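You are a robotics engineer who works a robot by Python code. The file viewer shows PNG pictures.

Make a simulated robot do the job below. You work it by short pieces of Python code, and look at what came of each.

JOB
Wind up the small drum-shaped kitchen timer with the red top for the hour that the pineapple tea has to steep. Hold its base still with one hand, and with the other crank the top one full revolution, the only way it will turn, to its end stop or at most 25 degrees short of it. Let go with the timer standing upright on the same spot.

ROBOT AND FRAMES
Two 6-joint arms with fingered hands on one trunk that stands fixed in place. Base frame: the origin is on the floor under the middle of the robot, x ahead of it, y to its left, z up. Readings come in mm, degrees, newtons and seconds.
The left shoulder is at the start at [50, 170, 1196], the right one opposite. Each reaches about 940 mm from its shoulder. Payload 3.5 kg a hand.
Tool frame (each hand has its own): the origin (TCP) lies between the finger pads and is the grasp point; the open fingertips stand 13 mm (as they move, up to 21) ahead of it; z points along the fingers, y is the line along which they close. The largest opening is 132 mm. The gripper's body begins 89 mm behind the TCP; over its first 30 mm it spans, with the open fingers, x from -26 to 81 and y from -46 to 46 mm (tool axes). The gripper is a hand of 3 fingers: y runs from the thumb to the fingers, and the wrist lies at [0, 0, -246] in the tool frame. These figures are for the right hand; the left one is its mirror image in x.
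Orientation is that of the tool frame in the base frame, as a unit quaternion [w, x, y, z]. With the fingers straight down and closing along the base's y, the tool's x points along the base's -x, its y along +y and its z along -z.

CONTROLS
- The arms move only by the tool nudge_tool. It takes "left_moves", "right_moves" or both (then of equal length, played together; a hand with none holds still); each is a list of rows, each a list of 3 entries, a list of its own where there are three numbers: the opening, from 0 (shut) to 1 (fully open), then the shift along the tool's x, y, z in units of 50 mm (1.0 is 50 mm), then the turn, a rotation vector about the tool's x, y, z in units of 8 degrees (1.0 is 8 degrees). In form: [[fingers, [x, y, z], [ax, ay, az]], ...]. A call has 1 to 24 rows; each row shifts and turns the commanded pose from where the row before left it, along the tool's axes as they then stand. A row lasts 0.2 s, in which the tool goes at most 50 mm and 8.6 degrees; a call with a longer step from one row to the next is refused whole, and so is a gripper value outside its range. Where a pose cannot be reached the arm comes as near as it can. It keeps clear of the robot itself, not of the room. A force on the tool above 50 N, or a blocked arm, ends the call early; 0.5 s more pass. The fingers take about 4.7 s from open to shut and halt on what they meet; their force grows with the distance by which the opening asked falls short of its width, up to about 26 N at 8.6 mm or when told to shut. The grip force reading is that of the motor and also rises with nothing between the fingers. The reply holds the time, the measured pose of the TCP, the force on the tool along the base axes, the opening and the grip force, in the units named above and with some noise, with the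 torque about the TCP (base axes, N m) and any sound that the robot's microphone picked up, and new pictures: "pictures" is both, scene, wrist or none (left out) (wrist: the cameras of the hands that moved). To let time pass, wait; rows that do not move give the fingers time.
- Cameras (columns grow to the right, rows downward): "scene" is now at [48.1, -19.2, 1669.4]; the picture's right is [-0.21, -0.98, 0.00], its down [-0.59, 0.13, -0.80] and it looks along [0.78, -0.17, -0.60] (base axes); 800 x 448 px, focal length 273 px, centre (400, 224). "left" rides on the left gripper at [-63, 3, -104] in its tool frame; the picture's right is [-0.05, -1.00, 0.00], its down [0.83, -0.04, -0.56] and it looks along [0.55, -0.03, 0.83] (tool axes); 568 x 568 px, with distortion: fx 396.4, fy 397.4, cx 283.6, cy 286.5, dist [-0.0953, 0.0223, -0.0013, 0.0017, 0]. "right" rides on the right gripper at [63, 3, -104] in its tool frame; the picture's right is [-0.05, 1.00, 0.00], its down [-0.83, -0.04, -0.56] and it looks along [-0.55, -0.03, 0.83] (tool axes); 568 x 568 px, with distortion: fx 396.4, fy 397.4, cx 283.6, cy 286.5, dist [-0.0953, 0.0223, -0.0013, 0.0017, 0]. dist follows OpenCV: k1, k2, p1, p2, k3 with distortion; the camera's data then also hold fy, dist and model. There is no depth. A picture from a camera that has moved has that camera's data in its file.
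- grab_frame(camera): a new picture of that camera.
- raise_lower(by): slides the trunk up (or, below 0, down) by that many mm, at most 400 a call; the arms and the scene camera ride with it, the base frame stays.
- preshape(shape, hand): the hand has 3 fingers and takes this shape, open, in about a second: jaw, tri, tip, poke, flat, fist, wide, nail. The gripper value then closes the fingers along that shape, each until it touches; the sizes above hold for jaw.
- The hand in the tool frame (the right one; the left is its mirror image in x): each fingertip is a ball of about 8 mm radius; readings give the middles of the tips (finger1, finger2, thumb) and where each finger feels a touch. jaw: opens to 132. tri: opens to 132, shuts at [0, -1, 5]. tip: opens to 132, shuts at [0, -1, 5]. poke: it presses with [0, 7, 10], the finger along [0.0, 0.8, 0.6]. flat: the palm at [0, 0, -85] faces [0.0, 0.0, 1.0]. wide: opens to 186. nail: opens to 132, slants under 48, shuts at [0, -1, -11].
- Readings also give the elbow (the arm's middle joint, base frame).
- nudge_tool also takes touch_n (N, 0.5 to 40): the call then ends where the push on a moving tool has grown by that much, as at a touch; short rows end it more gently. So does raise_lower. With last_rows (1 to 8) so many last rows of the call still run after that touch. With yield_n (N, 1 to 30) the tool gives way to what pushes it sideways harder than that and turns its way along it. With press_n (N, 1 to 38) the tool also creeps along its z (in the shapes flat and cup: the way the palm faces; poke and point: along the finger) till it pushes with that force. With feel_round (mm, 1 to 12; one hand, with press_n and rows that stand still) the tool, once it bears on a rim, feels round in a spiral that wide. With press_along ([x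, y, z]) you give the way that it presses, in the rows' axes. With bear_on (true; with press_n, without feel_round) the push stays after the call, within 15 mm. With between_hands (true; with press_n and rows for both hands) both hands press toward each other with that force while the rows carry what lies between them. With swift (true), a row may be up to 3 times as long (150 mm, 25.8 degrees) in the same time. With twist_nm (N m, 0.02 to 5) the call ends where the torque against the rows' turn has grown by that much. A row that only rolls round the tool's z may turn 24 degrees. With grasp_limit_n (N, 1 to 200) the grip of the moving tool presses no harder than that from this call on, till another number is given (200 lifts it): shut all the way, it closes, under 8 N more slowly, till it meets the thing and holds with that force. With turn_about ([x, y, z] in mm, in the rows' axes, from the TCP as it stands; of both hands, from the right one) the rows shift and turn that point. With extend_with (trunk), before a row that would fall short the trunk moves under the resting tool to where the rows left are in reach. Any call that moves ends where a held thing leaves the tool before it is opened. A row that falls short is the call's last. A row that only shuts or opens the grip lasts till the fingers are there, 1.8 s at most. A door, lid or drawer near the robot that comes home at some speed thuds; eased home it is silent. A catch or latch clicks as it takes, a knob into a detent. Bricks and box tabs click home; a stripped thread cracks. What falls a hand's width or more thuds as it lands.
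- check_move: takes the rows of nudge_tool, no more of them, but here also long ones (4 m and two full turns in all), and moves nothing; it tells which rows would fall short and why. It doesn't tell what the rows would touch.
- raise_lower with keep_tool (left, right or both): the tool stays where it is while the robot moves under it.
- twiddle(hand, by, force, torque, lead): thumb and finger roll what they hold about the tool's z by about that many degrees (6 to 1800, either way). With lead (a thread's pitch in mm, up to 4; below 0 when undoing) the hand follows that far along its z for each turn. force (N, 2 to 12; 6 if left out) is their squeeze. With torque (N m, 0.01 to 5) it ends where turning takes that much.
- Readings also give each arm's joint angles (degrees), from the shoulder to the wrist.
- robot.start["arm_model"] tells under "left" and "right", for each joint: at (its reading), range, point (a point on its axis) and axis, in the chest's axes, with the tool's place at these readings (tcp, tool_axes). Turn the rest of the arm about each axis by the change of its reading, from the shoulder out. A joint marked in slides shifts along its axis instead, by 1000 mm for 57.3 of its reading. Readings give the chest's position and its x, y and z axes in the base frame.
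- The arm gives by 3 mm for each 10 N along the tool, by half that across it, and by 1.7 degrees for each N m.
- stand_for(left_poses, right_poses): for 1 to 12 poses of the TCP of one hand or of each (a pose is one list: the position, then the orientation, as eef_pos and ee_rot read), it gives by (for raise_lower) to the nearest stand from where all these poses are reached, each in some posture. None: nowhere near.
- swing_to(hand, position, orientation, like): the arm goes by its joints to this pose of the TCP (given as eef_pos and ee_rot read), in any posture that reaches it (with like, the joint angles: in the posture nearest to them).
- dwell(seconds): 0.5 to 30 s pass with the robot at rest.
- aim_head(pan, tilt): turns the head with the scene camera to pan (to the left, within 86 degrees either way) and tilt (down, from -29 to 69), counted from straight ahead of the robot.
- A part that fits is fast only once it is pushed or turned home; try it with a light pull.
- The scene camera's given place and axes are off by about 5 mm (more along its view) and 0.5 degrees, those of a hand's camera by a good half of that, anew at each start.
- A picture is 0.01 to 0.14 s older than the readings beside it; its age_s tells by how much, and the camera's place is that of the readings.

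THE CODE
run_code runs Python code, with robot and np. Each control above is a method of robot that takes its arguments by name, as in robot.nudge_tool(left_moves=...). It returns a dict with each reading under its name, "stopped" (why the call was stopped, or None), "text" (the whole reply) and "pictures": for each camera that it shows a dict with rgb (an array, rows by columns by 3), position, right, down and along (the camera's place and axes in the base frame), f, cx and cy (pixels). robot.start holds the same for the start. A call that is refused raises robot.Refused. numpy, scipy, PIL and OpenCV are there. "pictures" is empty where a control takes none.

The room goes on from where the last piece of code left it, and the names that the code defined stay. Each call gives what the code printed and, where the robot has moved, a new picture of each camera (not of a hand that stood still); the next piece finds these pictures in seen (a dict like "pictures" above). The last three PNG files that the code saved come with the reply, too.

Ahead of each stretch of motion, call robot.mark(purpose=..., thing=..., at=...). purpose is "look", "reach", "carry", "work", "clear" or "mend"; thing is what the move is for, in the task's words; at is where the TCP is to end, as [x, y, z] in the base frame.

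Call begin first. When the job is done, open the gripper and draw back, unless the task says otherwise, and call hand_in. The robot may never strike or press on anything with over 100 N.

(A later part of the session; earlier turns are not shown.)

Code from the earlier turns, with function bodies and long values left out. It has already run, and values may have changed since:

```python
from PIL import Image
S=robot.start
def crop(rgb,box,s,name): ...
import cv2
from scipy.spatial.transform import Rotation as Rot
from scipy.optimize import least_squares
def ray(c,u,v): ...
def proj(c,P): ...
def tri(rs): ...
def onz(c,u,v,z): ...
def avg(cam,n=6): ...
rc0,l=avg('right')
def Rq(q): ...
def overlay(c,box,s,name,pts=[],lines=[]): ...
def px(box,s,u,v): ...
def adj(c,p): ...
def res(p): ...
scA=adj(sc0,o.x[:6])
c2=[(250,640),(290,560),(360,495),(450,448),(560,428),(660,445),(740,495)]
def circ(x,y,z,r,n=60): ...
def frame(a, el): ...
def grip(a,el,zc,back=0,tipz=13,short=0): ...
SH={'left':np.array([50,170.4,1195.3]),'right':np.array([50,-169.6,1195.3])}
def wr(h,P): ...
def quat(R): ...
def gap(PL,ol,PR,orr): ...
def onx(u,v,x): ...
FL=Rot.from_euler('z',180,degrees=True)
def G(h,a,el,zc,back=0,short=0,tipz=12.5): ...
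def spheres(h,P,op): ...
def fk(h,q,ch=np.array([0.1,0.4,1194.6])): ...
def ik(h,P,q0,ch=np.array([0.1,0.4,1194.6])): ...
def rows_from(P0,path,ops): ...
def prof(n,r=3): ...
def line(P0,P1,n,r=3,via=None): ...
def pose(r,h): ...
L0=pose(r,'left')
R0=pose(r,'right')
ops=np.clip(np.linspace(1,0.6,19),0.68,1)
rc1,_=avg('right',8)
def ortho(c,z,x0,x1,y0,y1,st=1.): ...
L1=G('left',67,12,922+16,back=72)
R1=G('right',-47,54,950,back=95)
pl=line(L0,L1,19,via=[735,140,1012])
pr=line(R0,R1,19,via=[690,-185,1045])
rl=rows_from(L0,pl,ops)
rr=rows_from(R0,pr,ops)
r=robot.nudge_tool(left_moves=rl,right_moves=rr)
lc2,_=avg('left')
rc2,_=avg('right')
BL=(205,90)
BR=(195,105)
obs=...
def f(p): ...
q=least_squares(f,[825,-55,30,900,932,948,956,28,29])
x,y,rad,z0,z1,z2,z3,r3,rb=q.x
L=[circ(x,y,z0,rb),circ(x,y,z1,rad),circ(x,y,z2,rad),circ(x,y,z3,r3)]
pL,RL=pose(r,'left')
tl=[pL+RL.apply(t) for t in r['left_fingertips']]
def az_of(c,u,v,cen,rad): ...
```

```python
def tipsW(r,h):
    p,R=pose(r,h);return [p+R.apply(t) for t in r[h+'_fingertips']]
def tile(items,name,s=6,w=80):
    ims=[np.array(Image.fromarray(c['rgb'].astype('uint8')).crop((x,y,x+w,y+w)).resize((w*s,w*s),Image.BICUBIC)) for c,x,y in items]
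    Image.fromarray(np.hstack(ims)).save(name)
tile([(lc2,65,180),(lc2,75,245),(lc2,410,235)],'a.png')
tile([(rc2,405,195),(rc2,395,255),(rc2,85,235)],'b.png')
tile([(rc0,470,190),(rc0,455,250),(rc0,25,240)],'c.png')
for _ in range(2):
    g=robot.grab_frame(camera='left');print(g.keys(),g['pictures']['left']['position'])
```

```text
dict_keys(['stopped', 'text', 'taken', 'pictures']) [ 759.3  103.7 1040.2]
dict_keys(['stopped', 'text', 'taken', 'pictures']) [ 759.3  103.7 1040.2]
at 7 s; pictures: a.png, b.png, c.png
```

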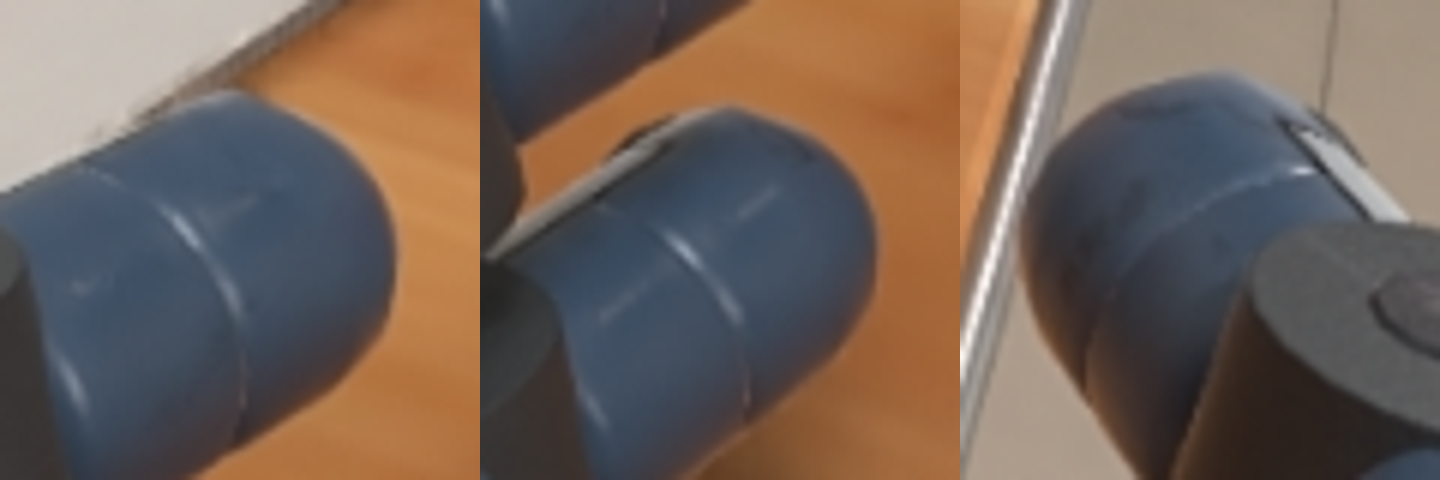

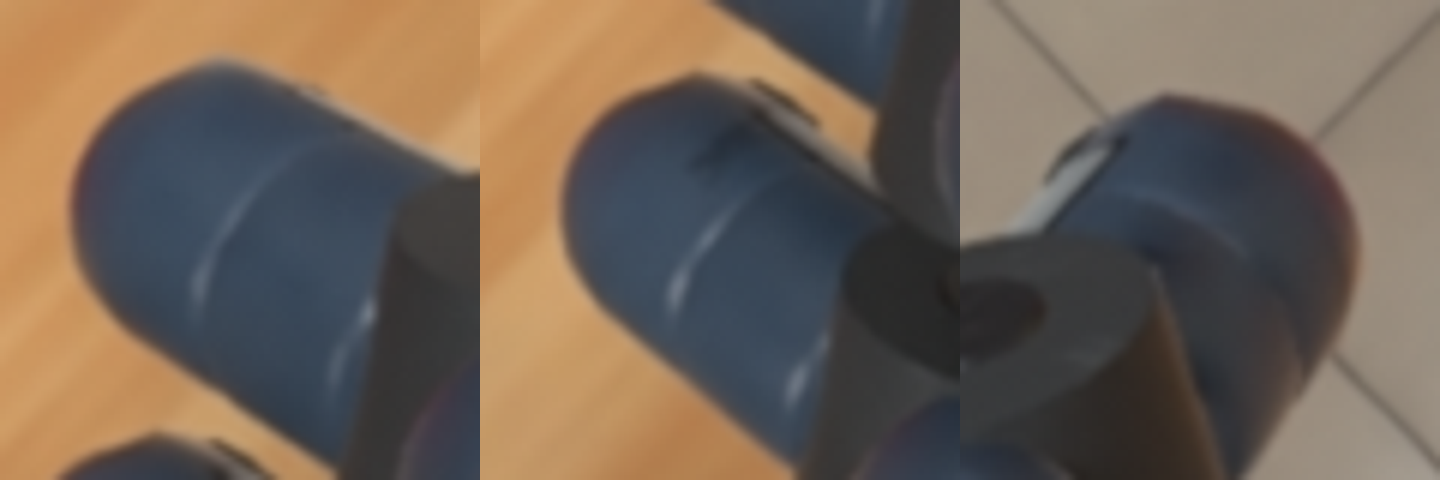

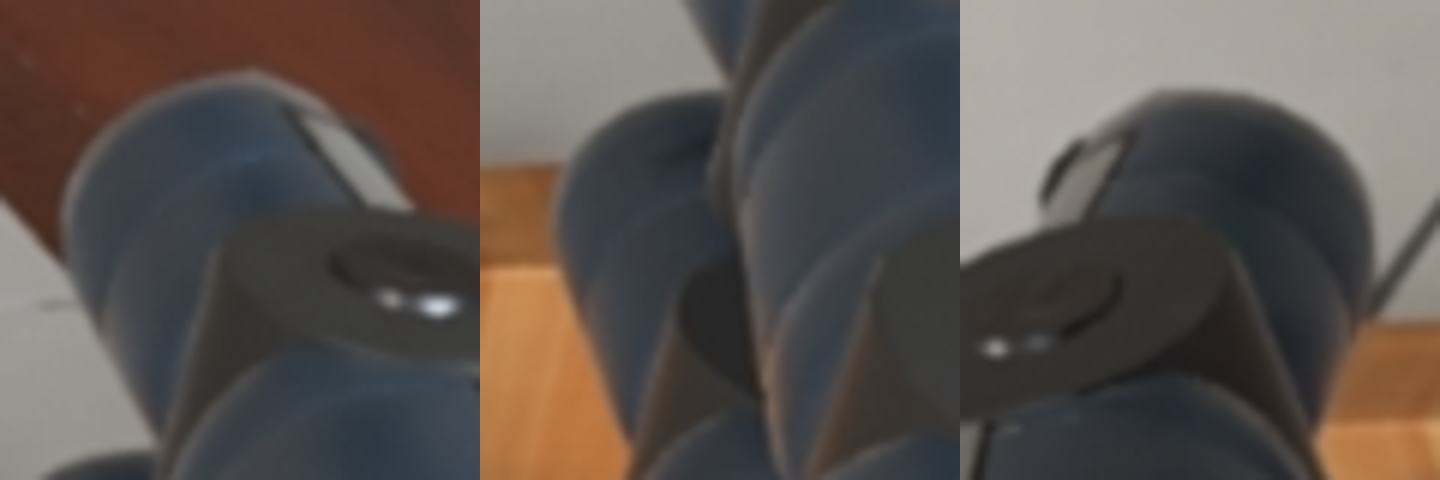

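```python
MO={'left':np.array([-63,3,-104.]),'right':np.array([63,3,-104.])}
def camR(c): return Rot.from_matrix(np.stack([c['right'],c['down'],c['along']],1))
MR={h:Rot.concatenate([pose(S,h)[1].inv()*camR(S['pictures'][h]),pose(r,h)[1].inv()*camR(c)]).mean() for h,c in [('left',lc2),('right',rc2)]}
def tool_of(c,h):
    R=camR(c)*MR[h].inv();return c['position']-R.apply(MO[h]),R
def cal(c,h,m,e=np.zeros(6)):
    R=tool_of(c,h)[1];return adj(c,np.r_[R.apply(m[:3])+e[:3],R.apply(m[3:])+e[3:]])
r2=r
own=[('lc2','left',r2['left_fingertips'],[px((65,180),6,225,260),px((75,245),6,248,255),px((410,235),6,235,240)]),
('rc2','right',r2['right_fingertips'],[px((405,195),6,240,218),px((395,255),6,225,212),px((85,235),6,232,258)]),
('rc0','right',S['right_fingertips'],[px((470,190),6,240,230),px((455,250),6,225,228),px((25,240),6,248,240)])]
cams={'lc2':(lc2,'left'),'rc2':(rc2,'right'),'rc0':(rc0,'right'),'rc1':(rc1,'right')}
O=[('lc2' if c is lc2 else 'rc2',[px(B,s,*u) for u in pts],k) for c,B,s,k,pts in obs]
O+=[('rc0',[px((385,305),10,*u) for u in c2],'bt'),('lc2',[px(BL,5,108,285),px(BL,5,820,325)],'bt')]
def res(p,show=False):
    m={'left':p[:6],'right':p[6:12]};E={k:p[12+6*i:18+6*i] for i,k in enumerate(cams)}
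    K={k:cal(c,h,m[h],E[k]) for k,(c,h) in cams.items()}
    out=[p[:3]/2,p[3:6]/.25,p[6:9]/2,p[9:12]/.25]+[np.r_[e[:3]/.7,e[3:]/.08] for e in E.values()]
    for k,h,T,U in own:
        tp,R=tool_of(cams[k][0],h)
        out.append(((proj(K[k],tp+E[k][:3]+R.apply(T))-np.array(U))/2).ravel())
    tp,R=tool_of(lc2,'left')
    out.append(((proj(K['rc2'],tp+E['lc2'][:3]+R.apply(r2['left_fingertips']))-np.array([px((0,0),3,572,98),px((0,0),3,580,166),px((0,0),3,350,642)]))/1.5).ravel())
    x,y,r_,z0,z1,z2,z3,r3,rb,xe,ke=p[36:47];D={'bt':(z2,r_),'seam':(z1,r_),'bot':(z0+1,rb),'sh':(z3,r3)}
    for k,U,kk in O:
        out.append(np.array([np.hypot(*(onz(K[k],*u,D[kk][0])[:2]-[x,y]))-D[kk][1] for u in U])/(.5 if kk!='bot' else 1))
    out.append(np.array([(lambda P:P[0]-xe-ke*P[1]/1000)(onz(K[k],*u,z0)) for k,u in [('rc2',(54,115)),('rc2',(177,240)),('rc2',(261,328)),('rc0',(260,304)),('rc0',(467,294)),('lc2',(319,567)),('lc2',(367,420)),('lc2',(453,137))]])/1.5)
    if show:
        for o_ in out: print(o_)
    return np.concatenate(out)
o=least_squares(res,np.r_[np.zeros(36),820,-55,31,905,937,953,960,28,30,757,0]);print(o.cost);res(o.x,True);print(o.x[:12]);print(o.x[36:])
print(tool_of(lc2,'left')[0],tool_of(rc2,'right')[0])
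```

```text
31.04421463534697
[ 0.2  -0.69  1.42]
[-0.24  0.25  0.71]
[ 2.39  0.83 -2.11]
[0.02 0.97 0.68]
[-0.98 -0.78 -0.7   0.17 -0.19  0.03]
[ 0.81  1.16  0.55  0.65 -0.01  0.08]
[ 0.17 -0.38  0.15  0.39 -0.17 -0.02]
[ 0. -0. -0.  0. -0. -0.]
[-0.16 -0.14  0.58  0.97 -0.72 -1.04]
[-0.23 -1.06 -0.87  1.36  0.23  0.59]
[ 0.94 -0.65  0.66  0.54  0.18  0.23]
[-0.36 -1.11  0.43  0.08 -0.22  0.14]
[-1.35 -0.43  0.47  0.8   0.7  -0.2  -1.03  0.29]
[-0.09 -0.61 -0.24 -0.14  0.04  0.26  0.24  0.83]
[ 0.14  0.24  0.12 -0.17 -0.43 -0.62 -0.16]
[ 0.69  1.8   1.23 -0.85 -2.11 -0.76]
[-0.13  0.31  0.35  0.16 -0.02 -0.17  0.32  0.06  0.29  0.21  0.57  0.28]
[ 0.5   0.57  0.26 -0.45]
[-1.15 -0.95 -0.1   1.12  0.92 -0.76 -1.45]
[-0.35  0.97]
[ 0.42  1.15  0.34  0.15 -1.13 -0.4  -0.19 -0.35]
[ 0.4  -1.38  2.83 -0.06  0.06  0.18  4.78  1.67 -4.23  0.01  0.24  0.17]
[815.55 -55.01  31.09 909.38 942.7  959.19 965.91  27.65  30.14 750.67
   5.25]
[791.29  20.63 957.31] [ 779.93 -101.38 1037.38]
at 7 s; pictures: none, as the robot has not moved
```

```python
MC={'left':o.x[:6].copy(),'right':o.x[6:12].copy()}
C=o.x[36:38].copy();RAD,Z0,Z1,Z2,Z3=o.x[38:43]
K2=cal(rc2,'right',MC['right'],o.x[18:24]);tp,R=tool_of(lc2,'left');tp=tp+o.x[12:15]
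def onplane(K,u,tp,R,x):
    o_,d=ray(K,*u);o_=R.inv().apply(o_-tp);d=R.inv().apply(d);return o_+d*(x-o_[0])/d[0]
print('L thumb',[onplane(K2,px((0,0),3,*u),tp,R,x) for u,x in [((350,642),0),((217,603),-9),((20,553),-11)]])
print('L low finger',[onplane(K2,px((0,0),3,*u),tp,R,x) for u,x in [((580,166),12),((480,100),12),((335,48),12),((85,82),12)]])
for c,h,U in [(lc2,'left',[((35,228),-21),((492,290),-9),((575,375),-11)]),(rc2,'right',[((502,236),21),((88,291),9),((5,368),11),((567,308),22)]),(rc0,'right',[((540,238),21),((562,305),22),((40,293),9),((25,366),11)])]:
    print(h,[onplane(cal(c,h,MC[h]),u,*tool_of(c,h),x) for u,x in U])
```

```text
L thumb [array([  0.  , -53.34,   4.21]), array([ -9.  , -56.15, -17.03]), array([-11.  , -60.94, -50.64])]
L low finger [array([12.  , 52.74,  5.22]), array([ 12.  ,  56.95, -17.95]), array([ 12.  ,  54.85, -47.79]), array([ 12.  ,  28.68, -88.47])]
left [array([-21.  ,  58.58, -18.32]), array([ -9.  , -55.03, -18.68]), array([-11.  , -57.11, -50.52])]
right [array([ 21.  ,  57.83, -19.05]), array([  9.  , -54.27, -17.66]), array([ 11.  , -59.34, -49.99]), array([ 22.  ,  55.57, -50.93])]
right [array([ 21.  ,  66.95, -20.93]), array([ 22.  ,  55.16, -49.94]), array([  9.  , -69.19, -17.59]), array([ 11.  , -54.8 , -49.46])]
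at 7 s; pictures: none, as the robot has not moved
```

```python
for h in SH: SH[h]=np.array([51.2,169.7 if h=='left' else -170.3,1095.2])
def fing(op,th):
    y=op/2+8.3
    ym=np.interp(op,[62,89,132],[54,58,55] if th else [52,55,55]);yd=np.interp(op,[62,89,132],[45,55,69] if th else [48,57.5,67])
    return np.array([[28,-88,12],[ym,np.interp(op,[62,89],[-47,-50]),11],[yd,-18,9.3],[y,4.2 if th else 5,8.3]])
def spheres(h,P,op):
    s=1 if h=='right' else -1;L=[]
    for x,sg in [(12,1),(-12,1),(0,-1)]:
        F=fing(op,sg<0)
        for t in np.linspace(0,3,19):
            y,z,rr=[np.interp(t,range(4),F[:,k]) for k in range(3)];L.append([x,sg*y,z,rr])
    for yy in np.linspace(-35,35,7):
        for xx in [-16,0,16]:
            for zz in [-98,-113,-128]: L.append([xx,yy,zz,12])
    for yy in [-8,8]:
        for xx in [45,65]: L.append([s*xx,yy,-108,18])
    for zz in np.linspace(-160,-246,6): L.append([0,0,zz,42])
    L=np.array(L,float);L[:,:3]=P[0]+P[1].apply(L[:,:3]);return L
def G(h,a,el,zc,back=0,short=0,roll=0):
    p,R=grip(a,el,zc,back,4.6,short)
    if h=='right': R=R*FL
    return p,R*Rot.from_euler('z',roll,degrees=True)
def tipinfo(h,P,op=62):
    A=spheres(h,P,op)[[18,37,56],:3];d=A[:,:2]-C
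    return np.c_[np.degrees(np.arctan2(d[:,1],-d[:,0])),np.hypot(*d.T),A[:,2]].round(1).tolist()
def HOLD(a,el,short,roll,low=Z0+9,back=0):
    P=G('left',a,el,930,0,short,roll);dz=low-spheres('left',P,62)[18,2]
    return G('left',a,el,930+dz,back,short,roll)
for el in [12,16,20]:
    print(el,[(a,round(wr('left',HOLD(a,el,-6,4)))) for a in [66,68,70,72]],tipinfo('left',HOLD(69,el,-6,4)),tipinfo('left',HOLD(69,el,-6,-4)))
for el in [52,55,58]: print(el,[(a,round(wr('right',G('right',a,el,955.5,short=2)))) for a in [-52,-55,-58,-61]])
for eh in [12,16,20]:
  for shh in [0,-6]:
    H=HOLD(69,eh,shh,-3)
    for el,sh in [(54,0),(54,3)]:
        print(eh,shh,el,sh,[(a,float(gap(H,62,G('right',a,el,955.5,short=sh),73)[0])) for a in [-58,-50,0,5,10,15,20,25]],gap(H,62,G('right',20,el,955.5,short=sh),73)[1:])
```

```text
12 [(66, 677), (68, 685), (70, 692), (72, 700)] [[165.4, 40.3, 918.4], [172.8, 39.5, 941.8], [-28.3, 39.5, 924.9]] [[164.0, 38.5, 918.4], [170.7, 40.9, 941.8], [-30.0, 39.7, 935.6]]
16 [(66, 676), (68, 684), (70, 691), (72, 699)] [[164.5, 40.2, 918.4], [174.2, 39.8, 941.4], [-28.1, 39.5, 924.8]] [[162.5, 38.4, 918.4], [171.6, 41.0, 941.4], [-30.2, 39.7, 935.4]]
20 [(66, 676), (68, 683), (70, 691), (72, 698)] [[163.6, 40.2, 918.4], [175.6, 40.0, 940.9], [-27.8, 39.5, 924.8]] [[161.0, 38.4, 918.4], [172.4, 41.2, 940.9], [-30.5, 39.7, 935.1]]
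52 [(-52, 671), (-55, 677), (-58, 684), (-61, 691)]
55 [(-52, 678), (-55, 684), (-58, 690), (-61, 697)]
58 [(-52, 685), (-55, 691), (-58, 697), (-61, 703)]
12 0 54 0 [(-58, 7.3), (-50, 11.4), (0, 8.8), (5, 8.2), (10, 8.9), (15, 7.0), (20, 3.9), (25, 0.3)] (28, 56)
12 0 54 3 [(-58, 5.4), (-50, 9.4), (0, 8.1), (5, 6.8), (10, 6.9), (15, 6.7), (20, 6.0), (25, 0.5)] (121, 41)
12 -6 54 0 [(-58, 7.6), (-50, 10.2), (0, 2.9), (5, 2.2), (10, 3.0), (15, 2.6), (20, 1.9), (25, -3.1)] (121, 41)
12 -6 54 3 [(-58, 5.7), (-50, 9.1), (0, 2.2), (5, 0.8), (10, 1.0), (15, 1.0), (20, 0.1), (25, -2.4)] (121, 41)
16 0 54 0 [(-58, 6.0), (-50, 9.9), (0, 4.9), (5, 4.3), (10, 5.0), (15, 4.3), (20, 2.1), (25, -4.9)] (121, 57)
16 0 54 3 [(-58, 4.1), (-50, 7.9), (0, 4.3), (5, 2.9), (10, 3.1), (15, 3.1), (20, 1.5), (25, -4.1)] (121, 41)
16 -6 54 0 [(-58, 5.9), (-50, 7.6), (0, -0.8), (5, -1.5), (10, -0.9), (15, -1.2), (20, -2.7), (25, -7.4)] (121, 40)
16 -6 54 3 [(-58, 4.1), (-50, 6.7), (0, -1.4), (5, -2.8), (10, -2.6), (15, -2.4), (20, -4.0), (25, -6.1)] (121, 41)
20 0 54 0 [(-58, 4.6), (-50, 8.3), (0, 2.1), (5, 1.5), (10, 0.9), (15, 0.9), (20, -4.0), (25, -8.9)] (121, 60)
20 0 54 3 [(-58, 2.8), (-50, 6.3), (0, 1.6), (5, 0.3), (10, -0.6), (15, -0.9), (20, -3.6), (25, -9.1)] (121, 60)
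20 -6 54 0 [(-58, 4.1), (-50, 4.9), (0, -3.0), (5, -4.0), (10, -4.7), (15, -5.1), (20, -7.6), (25, -13.0)] (121, 60)
20 -6 54 3 [(-58, 2.5), (-50, 4.2), (0, -3.3), (5, -4.7), (10, -6.2), (15, -6.8), (20, -7.4), (25, -12.5)] (121, 40)
at 7 s; pictures: none, as the robot has not moved
```

```python
cur={'left':(tool_of(lc2,'left')[0]+o.x[12:15],tool_of(lc2,'left')[1]),'right':(tool_of(rc2,'right')[0]+o.x[18:21],tool_of(rc2,'right')[1])}
def brief(r,hs=('left','right')):
    print('t',r['t'],'stopped',r['stopped'])
    for l in r['text'].split('\n'):
        if not any(k in l for k in ['elbow','chest','trunk','head pan','_shape','joints allow']) and not l.startswith('t:'): print('  ',l)
L2=HOLD(70,12,-2,-3,low=Z0+9+3.5);R2=G('right',-57,54,955.5,back=32)
pl=line(cur['left'],L2,8,via=HOLD(69,12,-2,-3,low=Z0+9+5,back=40)[0]);pr=line(cur['right'],R2,8)
rl=rows_from(cur['left'],pl,[.68]*4+[.65,.62,.59,.57]);rr=rows_from(cur['right'],pr,[.68]*4+[.66,.64,.62,.6])
print(robot.check_move(left_moves=rl,right_moves=rr)['text'])
robot.mark(purpose='reach',thing='base of the kitchen timer',at=L2[0].tolist())
r=robot.nudge_tool(left_moves=rl,right_moves=rr);brief(r)
cur={'left':L2,'right':R2};r3_=r
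lc3,_=avg('left',4);rc3,_=avg('right',4)
print(L2[0],tool_of(lc3,'left')[0],R2[0],tool_of(rc3,'right')[0])
def LN(): return [circ(*C,Z0+1,30.1),circ(*C,Z1,RAD),circ(*C,Z2,RAD)]
overlay(cal(lc3,'left',MC['left']),(90,70,490,400),3,'a.png',lines=LN())
overlay(cal(rc3,'right',MC['right']),(90,70,490,400),3,'b.png',lines=LN())
```

```text
every row is in reach
left fingertips at the last pose, as now bent (base frame): [[868.0, -41.0, 945.0], [865.0, -37.0, 922.0], [766.0, -76.0, 939.0]]
right fingertips at the last pose, as now bent (base frame): [[854.0, -93.0, 988.0], [843.0, -109.0, 974.0], [759.0, -44.0, 982.0]]
t 9.1 stopped None
   left_eef_pos: [815.1, -52.7, 938.3]
   left_ee_rot: [0.506, 0.431, 0.647, -0.374]
   left_contact_force: [0.6, -0.4, 0.3]
   left_ft_torque: [-0.03, 0.02, -0.02]
   left_opening: 74.7
   left_gripper_force: 0.1
   left_fingertips: [[-12.1, 45.0, 4.8], [12.3, 45.3, 4.8], [0.3, -45.5, 3.9]]
   left_joint angles: [0.3, 81.3, 0.0, 15.5, 80.3, -69.2, -2.0]
   right_eef_pos: [802.2, -76.1, 985.4]
   right_ee_rot: [-0.148, 0.837, 0.453, 0.27]
   right_contact_force: [-0.6, -0.6, 1.2]
   right_ft_torque: [0.03, 0.01, 0.01]
   right_opening: 78.4
   right_gripper_force: 0.0
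   right_fingertips: [[11.6, 47.0, 5.1], [-12.2, 46.7, 5.0], [0.2, -48.4, 4.2]]
   right_joint angles: [2.2, 97.8, 0.0, 14.9, 30.9, -79.2, 30.1]
[814.69 -52.66 936.65] [816.11 -51.86 936.31] [803.83 -73.05 985.11] [802.36 -74.41 985.36]
at 9 s; pictures: scene, right, left, a.png, b.png
```

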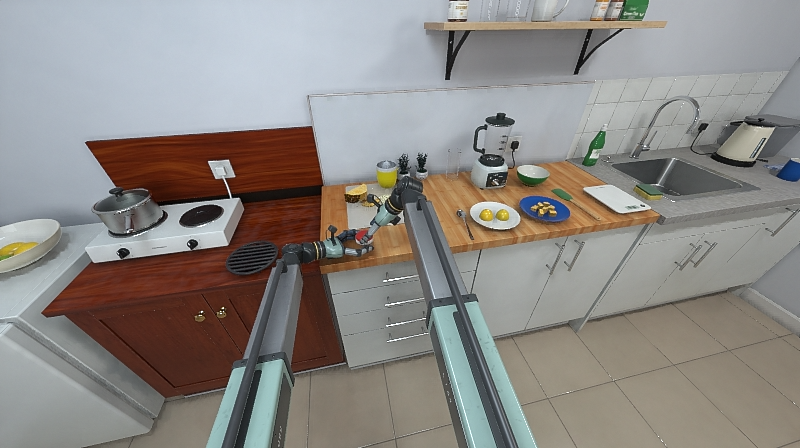

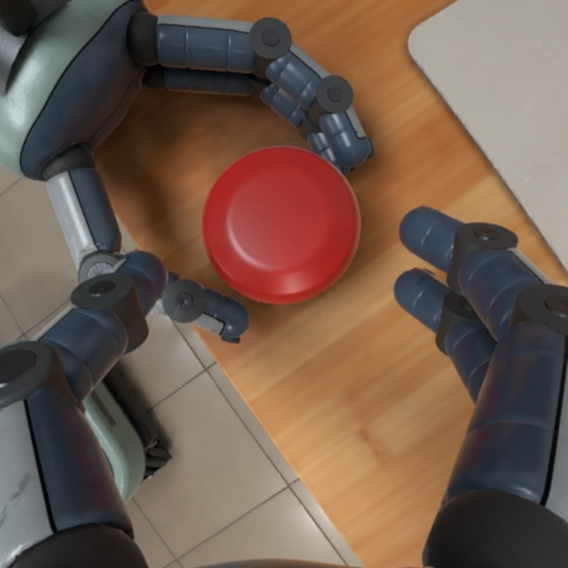

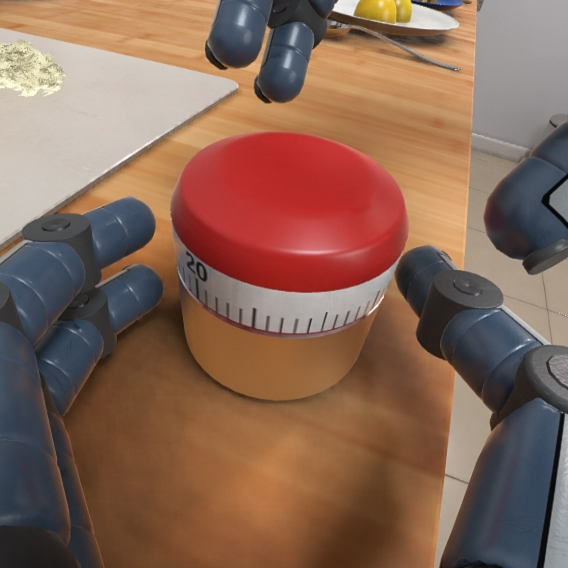

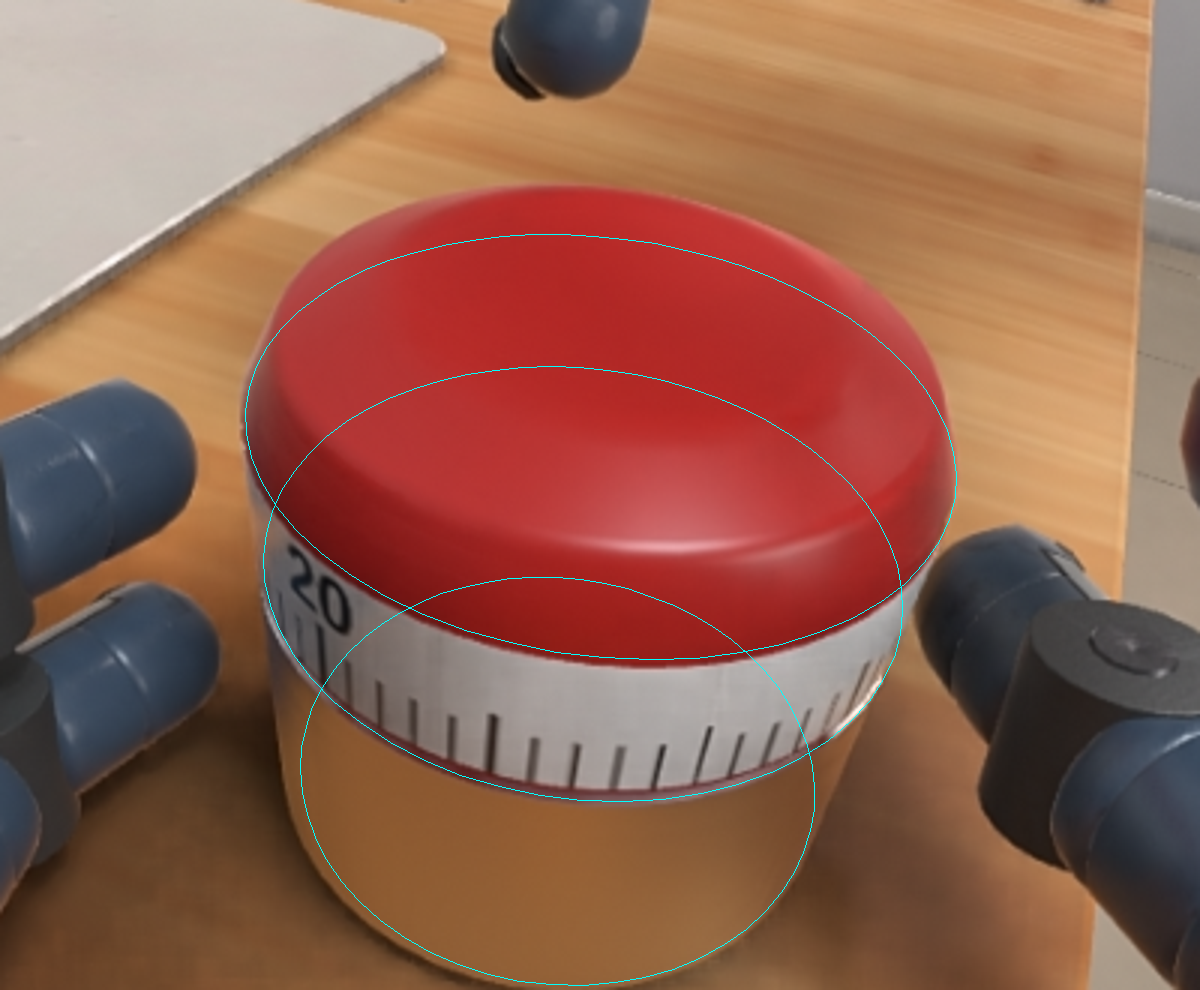

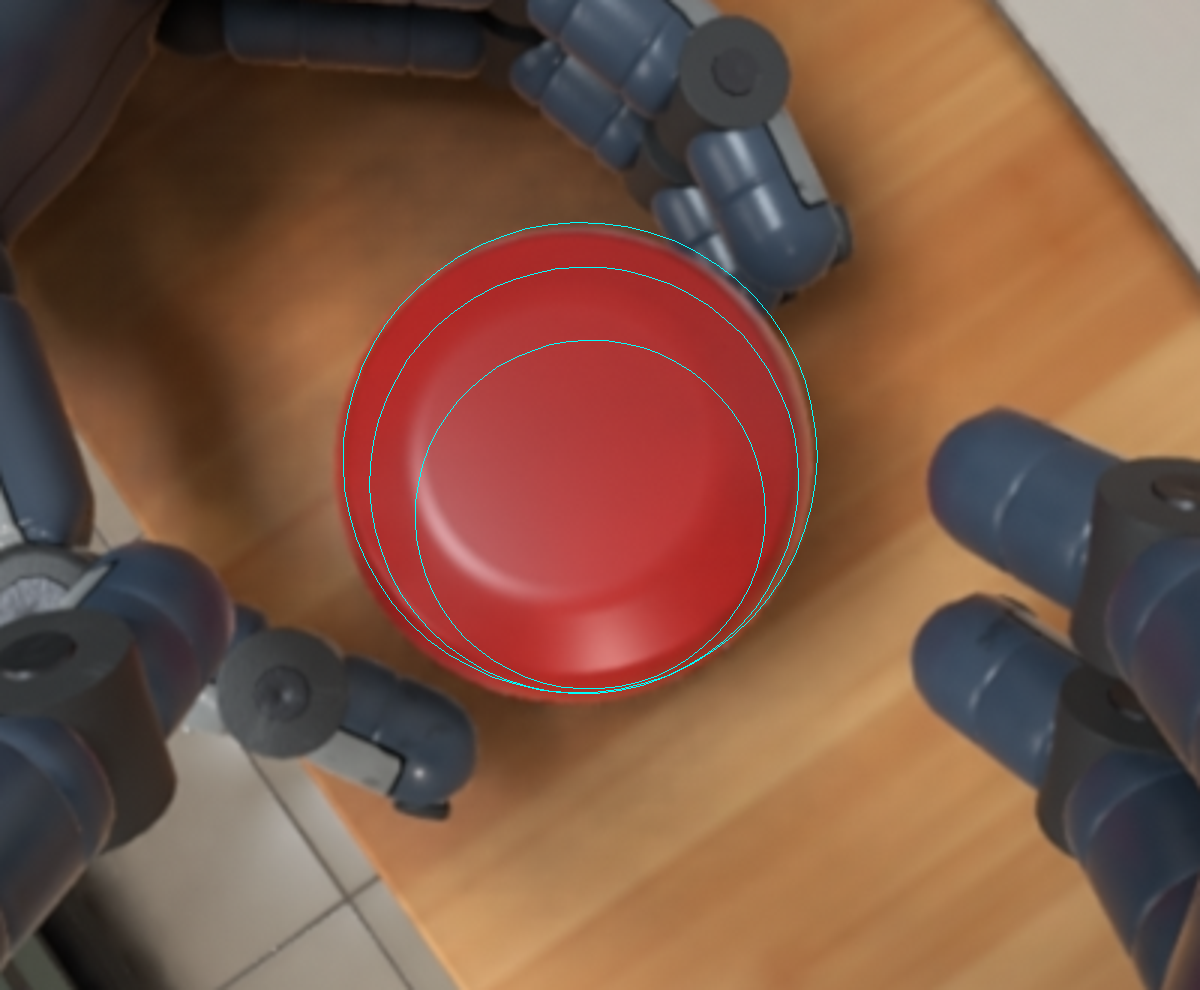

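```python
K3=cal(lc3,'left',MC['left']);KR3=cal(rc3,'right',MC['right']);B=(90,70)
ob=[('bt',[(241,420),(270,517),(340,582),(440,630),(540,657),(650,667),(760,656),(860,618),(925,568),(956,478)]),
('seam',[(300,676),(380,742),(480,785),(600,805),(720,798),(810,762)]),
('bot',[(292,830),(340,905),(420,958),(700,962),(770,905)])]
def f(p):
    x,y,z0,z1,z2,rb=p;D={'bt':(z2,RAD),'seam':(z1,RAD-.2),'bot':(z0,rb)}
    return [np.hypot(*(onz(K3,*px(B,3,*u),D[k][0])[:2]-[x,y]))-D[k][1] for k,U in ob for u in U]
q=least_squares(f,[*C,Z0,Z1,Z2,30]);print(q.x,q.cost);qL=q.x
def f(p): return [np.hypot(*(onz(KR3,*px(B,3,*u),p[2])[:2]-p[:2]))-RAD for u in [(334,465),(575,226),(812,460),(575,703),(404,632),(742,633),(404,296)]]
q=least_squares(f,[*C,Z2]);print(q.x,q.cost);qR=q.x
K2L=cal(lc2,'left',MC['left'])
for z in range(903,915):
    a=ortho(K2L,z,770,800,-330,-160).mean(2);b=ortho(K3,z,770,800,-330,-160).mean(2)
    a2=ortho(K2L,z,890,950,-280,-130).mean(2);b2=ortho(K3,z,890,950,-280,-130).mean(2)
    hp=lambda a:(a-cv2.GaussianBlur(a,(0,0),6)).ravel()
    print(z,np.corrcoef(hp(a),hp(b))[0,1].round(3),np.corrcoef(hp(a2),hp(b2))[0,1].round(3))
def unwrap(K,cen,name,a0=150,a1=-10,z0=930,z1=965,s=8):
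    A,Z=np.meshgrid(np.arange(a0,a1,-1/s),np.arange(z1,z0,-.55/s));Ar=np.radians(A)
    u=proj(K,np.stack([(cen[0]-RAD*np.cos(Ar)).ravel(),(cen[1]+RAD*np.sin(Ar)).ravel(),Z.ravel()],1)).astype('f').reshape(*A.shape,2)
    im=cv2.remap(np.asarray(K['rgb']).astype('uint8'),u[...,0],u[...,1],cv2.INTER_CUBIC)
    for a in range(a0,a1,-10):
        x=int((a0-a)*s);cv2.line(im,(x,im.shape[0]-100),(x,im.shape[0]-40),(0,255,255),1);cv2.putText(im,str(a),(x-14,im.shape[0]-20),0,.55,(255,255,255),1)
    Image.fromarray(im).save(name);return im
U0=unwrap(K3,qL[:2],'a.png')
print(tipinfo('left',tool_of(lc3,'left')))
```

```text
[815.67 -53.73 912.66 943.25 959.64  30.91] 1.1331173937925965
[814.19 -55.51 960.91] 0.05205575419013242
903 0.329 0.388
904 0.359 0.403
905 0.408 0.42
906 0.439 0.435
907 0.467 0.448
908 0.499 0.461
909 0.526 0.474
910 0.555 0.489
911 0.584 0.503
912 0.612 0.515
913 0.631 0.52
914 0.645 0.518
[[158.8, 40.3, 921.7], [165.9, 41.7, 945.2], [-22.6, 37.7, 937.2]]
at 9 s; pictures: a.png
```

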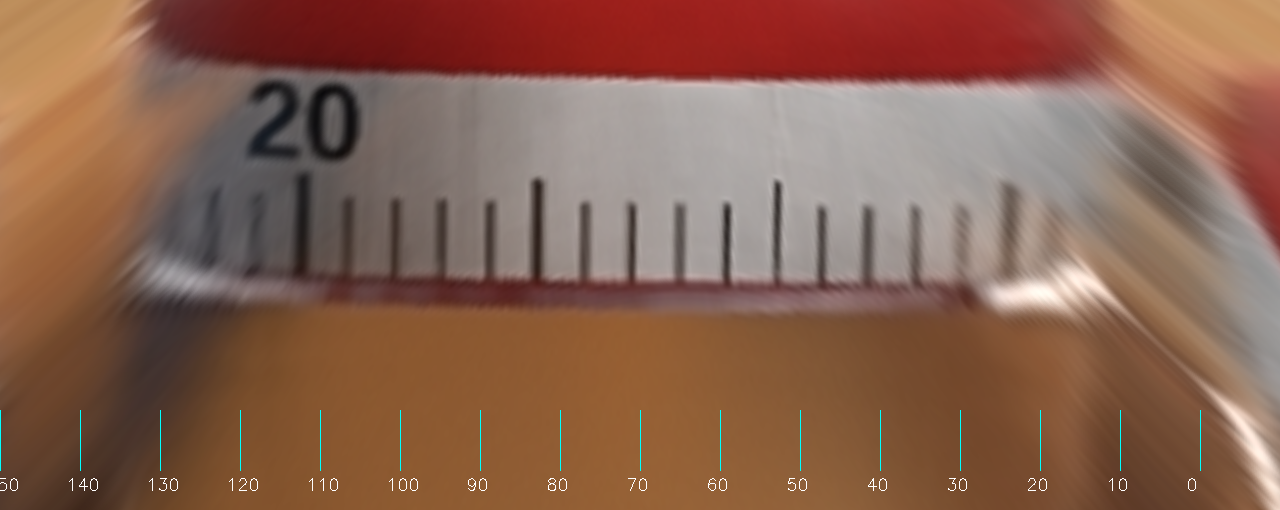

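```python
Cb=C.copy();C=qL[:2].copy()
cur['left']=tool_of(lc3,'left')
L3=HOLD(70,12,-3,-4,low=919.4);print(L3[0]-cur['left'][0],tipinfo('left',L3))
robot.mark(purpose='reach',thing='base of the kitchen timer',at=L3[0].tolist())
r=robot.nudge_tool(left_moves=rows_from(cur['left'],line(cur['left'],L3,3,r=1),[.57,.545,.52]),touch_n=3);brief(r)
cur['left']=L3
if r['stopped'] is None:
    r=robot.nudge_tool(left_moves=[[58/132,[0,0,0],[0,0,0]]]*3);brief(r)
```

```text
[-0.96 -0.46 -1.48] [[160.5, 38.4, 919.4], [167.6, 40.4, 942.8], [-24.6, 39.3, 936.6]]
t 10.4 stopped None
   left_eef_pos: [815.2, -53.4, 935.7]
   left_ee_rot: [0.501, 0.424, 0.651, -0.382]
   left_contact_force: [-0.3, -0.5, 0.1]
   left_ft_torque: [0.03, -0.05, 0.0]
   left_opening: 69.3
   left_gripper_force: 0.1
   left_fingertips: [[-12.1, 42.0, 5.2], [11.6, 41.9, 5.0], [-0.1, -44.2, 4.0]]
   left_joint angles: [0.3, 81.1, 0.0, 15.6, 80.6, -69.4, -1.0]
   right_eef_pos: [802.2, -76.3, 985.4]
   right_ee_rot: [-0.148, 0.837, 0.452, 0.27]
   right_contact_force: [0.2, -0.4, 0.7]
   right_ft_torque: [-0.05, -0.02, 0.06]
   right_opening: 78.9
   right_gripper_force: 0.1
   right_fingertips: [[11.6, 47.0, 5.1], [-12.2, 46.7, 5.0], [0.2, -48.4, 4.2]]
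   right_joint angles: [2.2, 97.8, 0.0, 14.9, 30.9, -79.2, 30.1]
t 11.8 stopped None
   left_eef_pos: [815.0, -53.0, 935.5]
   left_ee_rot: [0.501, 0.425, 0.65, -0.382]
   left_contact_force: [0.4, 0.5, 0.4]
   left_mean force: [0.33, -0.06, 0.26]
   left_ft_torque: [0.0, 0.0, -0.02]
   left_opening: 58.3
   left_gripper_force: 0.9
   left_fingertips: [[-11.9, 35.6, 5.0], [12.2, 39.1, 5.6], [-0.2, -37.3, 4.2]]
   left_touch: [[-10.3, 29.5, 4.0], [12.3, 32.6, 6.2], [0.3, -31.3, 1.9]]
   left_joint angles: [0.3, 81.1, 0.0, 15.6, 80.6, -69.4, -1.1]
   right_eef_pos: [802.3, -76.2, 985.4]
   right_ee_rot: [-0.148, 0.837, 0.452, 0.27]
   right_contact_force: [-0.3, 0.0, 0.0]
   right_mean force: [-0.14, -0.07, -0.06]
   right_ft_torque: [0.0, -0.01, 0.02]
   right_opening: 78.9
   right_gripper_force: 0.0
   right_fingertips: [[11.6, 47.0, 5.1], [-12.2, 46.7, 5.0], [0.2, -48.4, 4.2]]
   right_joint angles: [2.2, 97.8, 0.0, 14.9, 30.9, -79.2, 30.1]
at 12 s; pictures: scene, left
```

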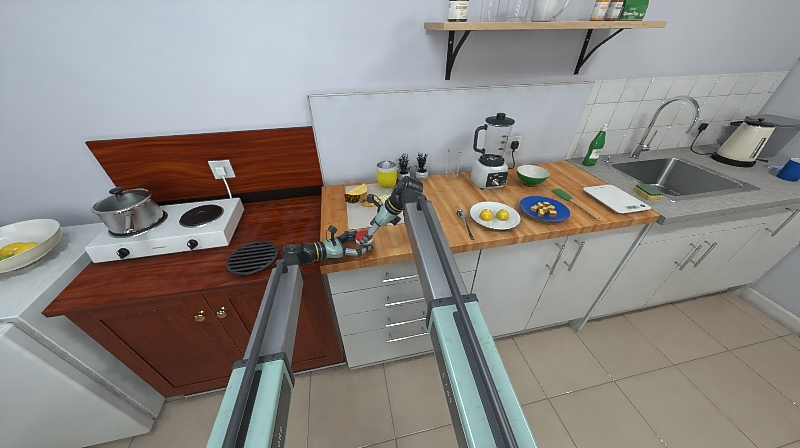

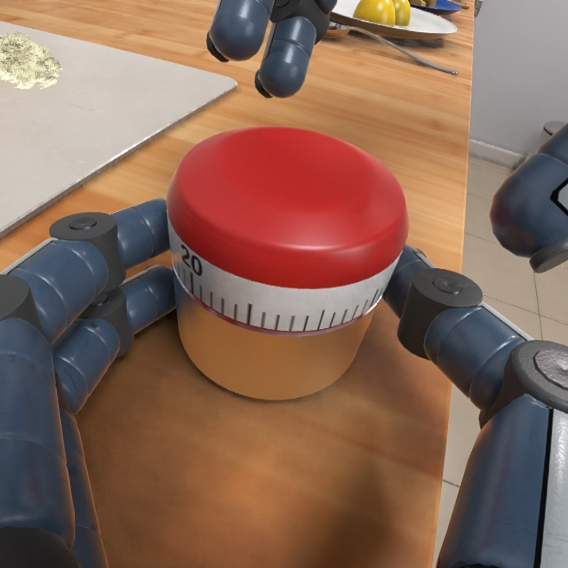

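```python
tp,R=tool_of(rc3,'right');T=tp+R.apply(r3_['right_fingertips']);print(proj(K3,T),'seen about (237,45),(280,79.5),(527,218)')
C=np.array([814.4,-55.5]);ZC=956.3;EL=54
cur['right']=tool_of(rc3,'right')
R3=G('right',-57,EL,ZC)
rr=rows_from(cur['right'],line(cur['right'],R3,5,r=2),[.6,.58,.56,.55,.55])
OL=53.5/132
robot.mark(purpose='reach',thing='red top of the kitchen timer',at=R3[0].tolist())
r=robot.nudge_tool(right_moves=rr,left_moves=[[OL,[0,0,0],[0,0,0]]]*5);brief(r);cur['right']=R3
```

```text
[[239.55  33.89]
 [287.6   75.11]
 [545.52 206.94]] seen about (237,45),(280,79.5),(527,218)
t 13.5 stopped None
   left_eef_pos: [814.9, -53.1, 935.5]
   left_ee_rot: [0.501, 0.425, 0.65, -0.382]
   left_contact_force: [-0.6, -1.0, 0.7]
   left_ft_torque: [-0.02, -0.03, 0.03]
   left_opening: 56.5
   left_gripper_force: 9.1
   left_fingertips: [[-12.6, 33.9, 5.6], [11.5, 37.8, 4.5], [-0.1, -37.0, 4.3]]
   left_touch: [[-10.6, 28.5, 4.2], [11.8, 32.0, 4.8], [-0.4, -31.6, 3.0]]
   left_joint angles: [0.3, 81.1, 0.0, 15.6, 80.6, -69.4, -1.1]
   right_eef_pos: [814.3, -59.8, 961.1]
   right_ee_rot: [-0.148, 0.837, 0.453, 0.27]
   right_contact_force: [0.4, -1.0, -0.1]
   right_ft_torque: [-0.01, 0.02, -0.01]
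   right_opening: 72.5
   right_gripper_force: 0.1
   right_fingertips: [[12.5, 43.8, 5.0], [-11.7, 44.1, 5.2], [0.3, -44.6, 3.7]]
   right_joint angles: [0.9, 95.5, 0.0, 15.3, 30.7, -76.6, 30.1]
at 13 s; pictures: scene, right
```

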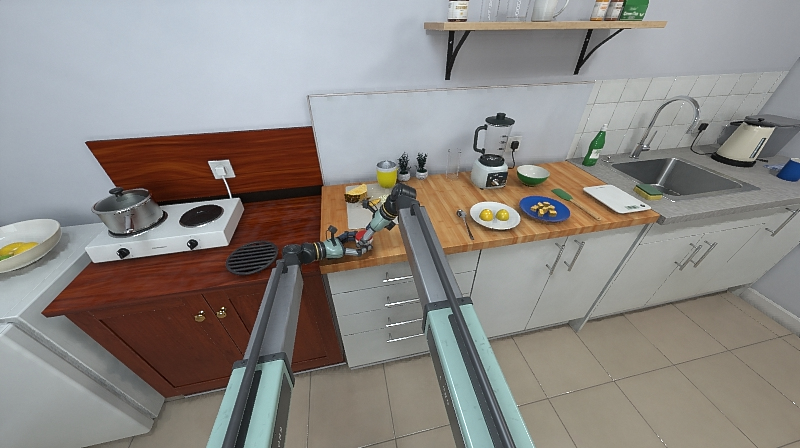

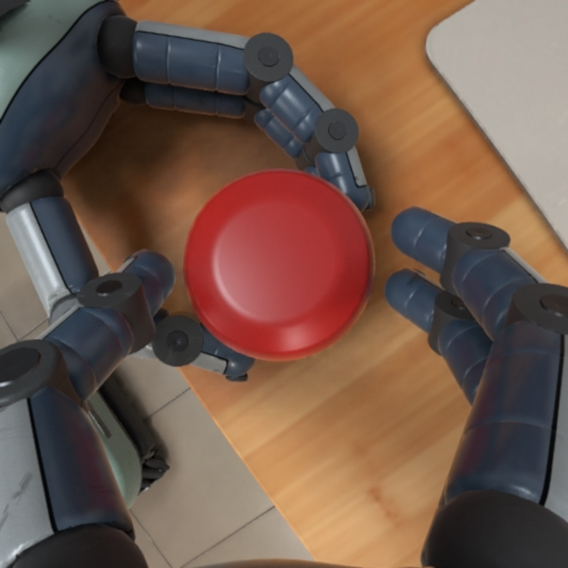

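```python
r4=r
lc4,_=avg('left',4);rc4,_=avg('right',4)
K4=cal(lc4,'left',MC['left']);KR4=cal(rc4,'right',MC['right'])
tp,R=tool_of(rc4,'right');T=tp+R.apply(r4['right_fingertips']);print(tp,R3[0],T)
overlay(K4,(120,40,568,420),3,'a.png',pts=T,lines=[circ(*qL[:2],qL[2],30.9),circ(*qL[:2],qL[3],RAD),circ(*qL[:2],qL[4],RAD)])
tpl,Rl=tool_of(lc4,'left');TL=tpl+Rl.apply(r4['left_fingertips'])
overlay(KR4,(90,90,490,420),3,'b.png',pts=list(T)+list(TL),lines=[circ(*C,960.9,RAD)])
```

```text
[812.77 -58.91 959.14] [812.93 -57.77 960.02] [[856.55 -72.03 962.39]
 [846.12 -88.44 947.99]
 [776.8  -32.41 956.39]]
at 13 s; pictures: a.png, b.png
```

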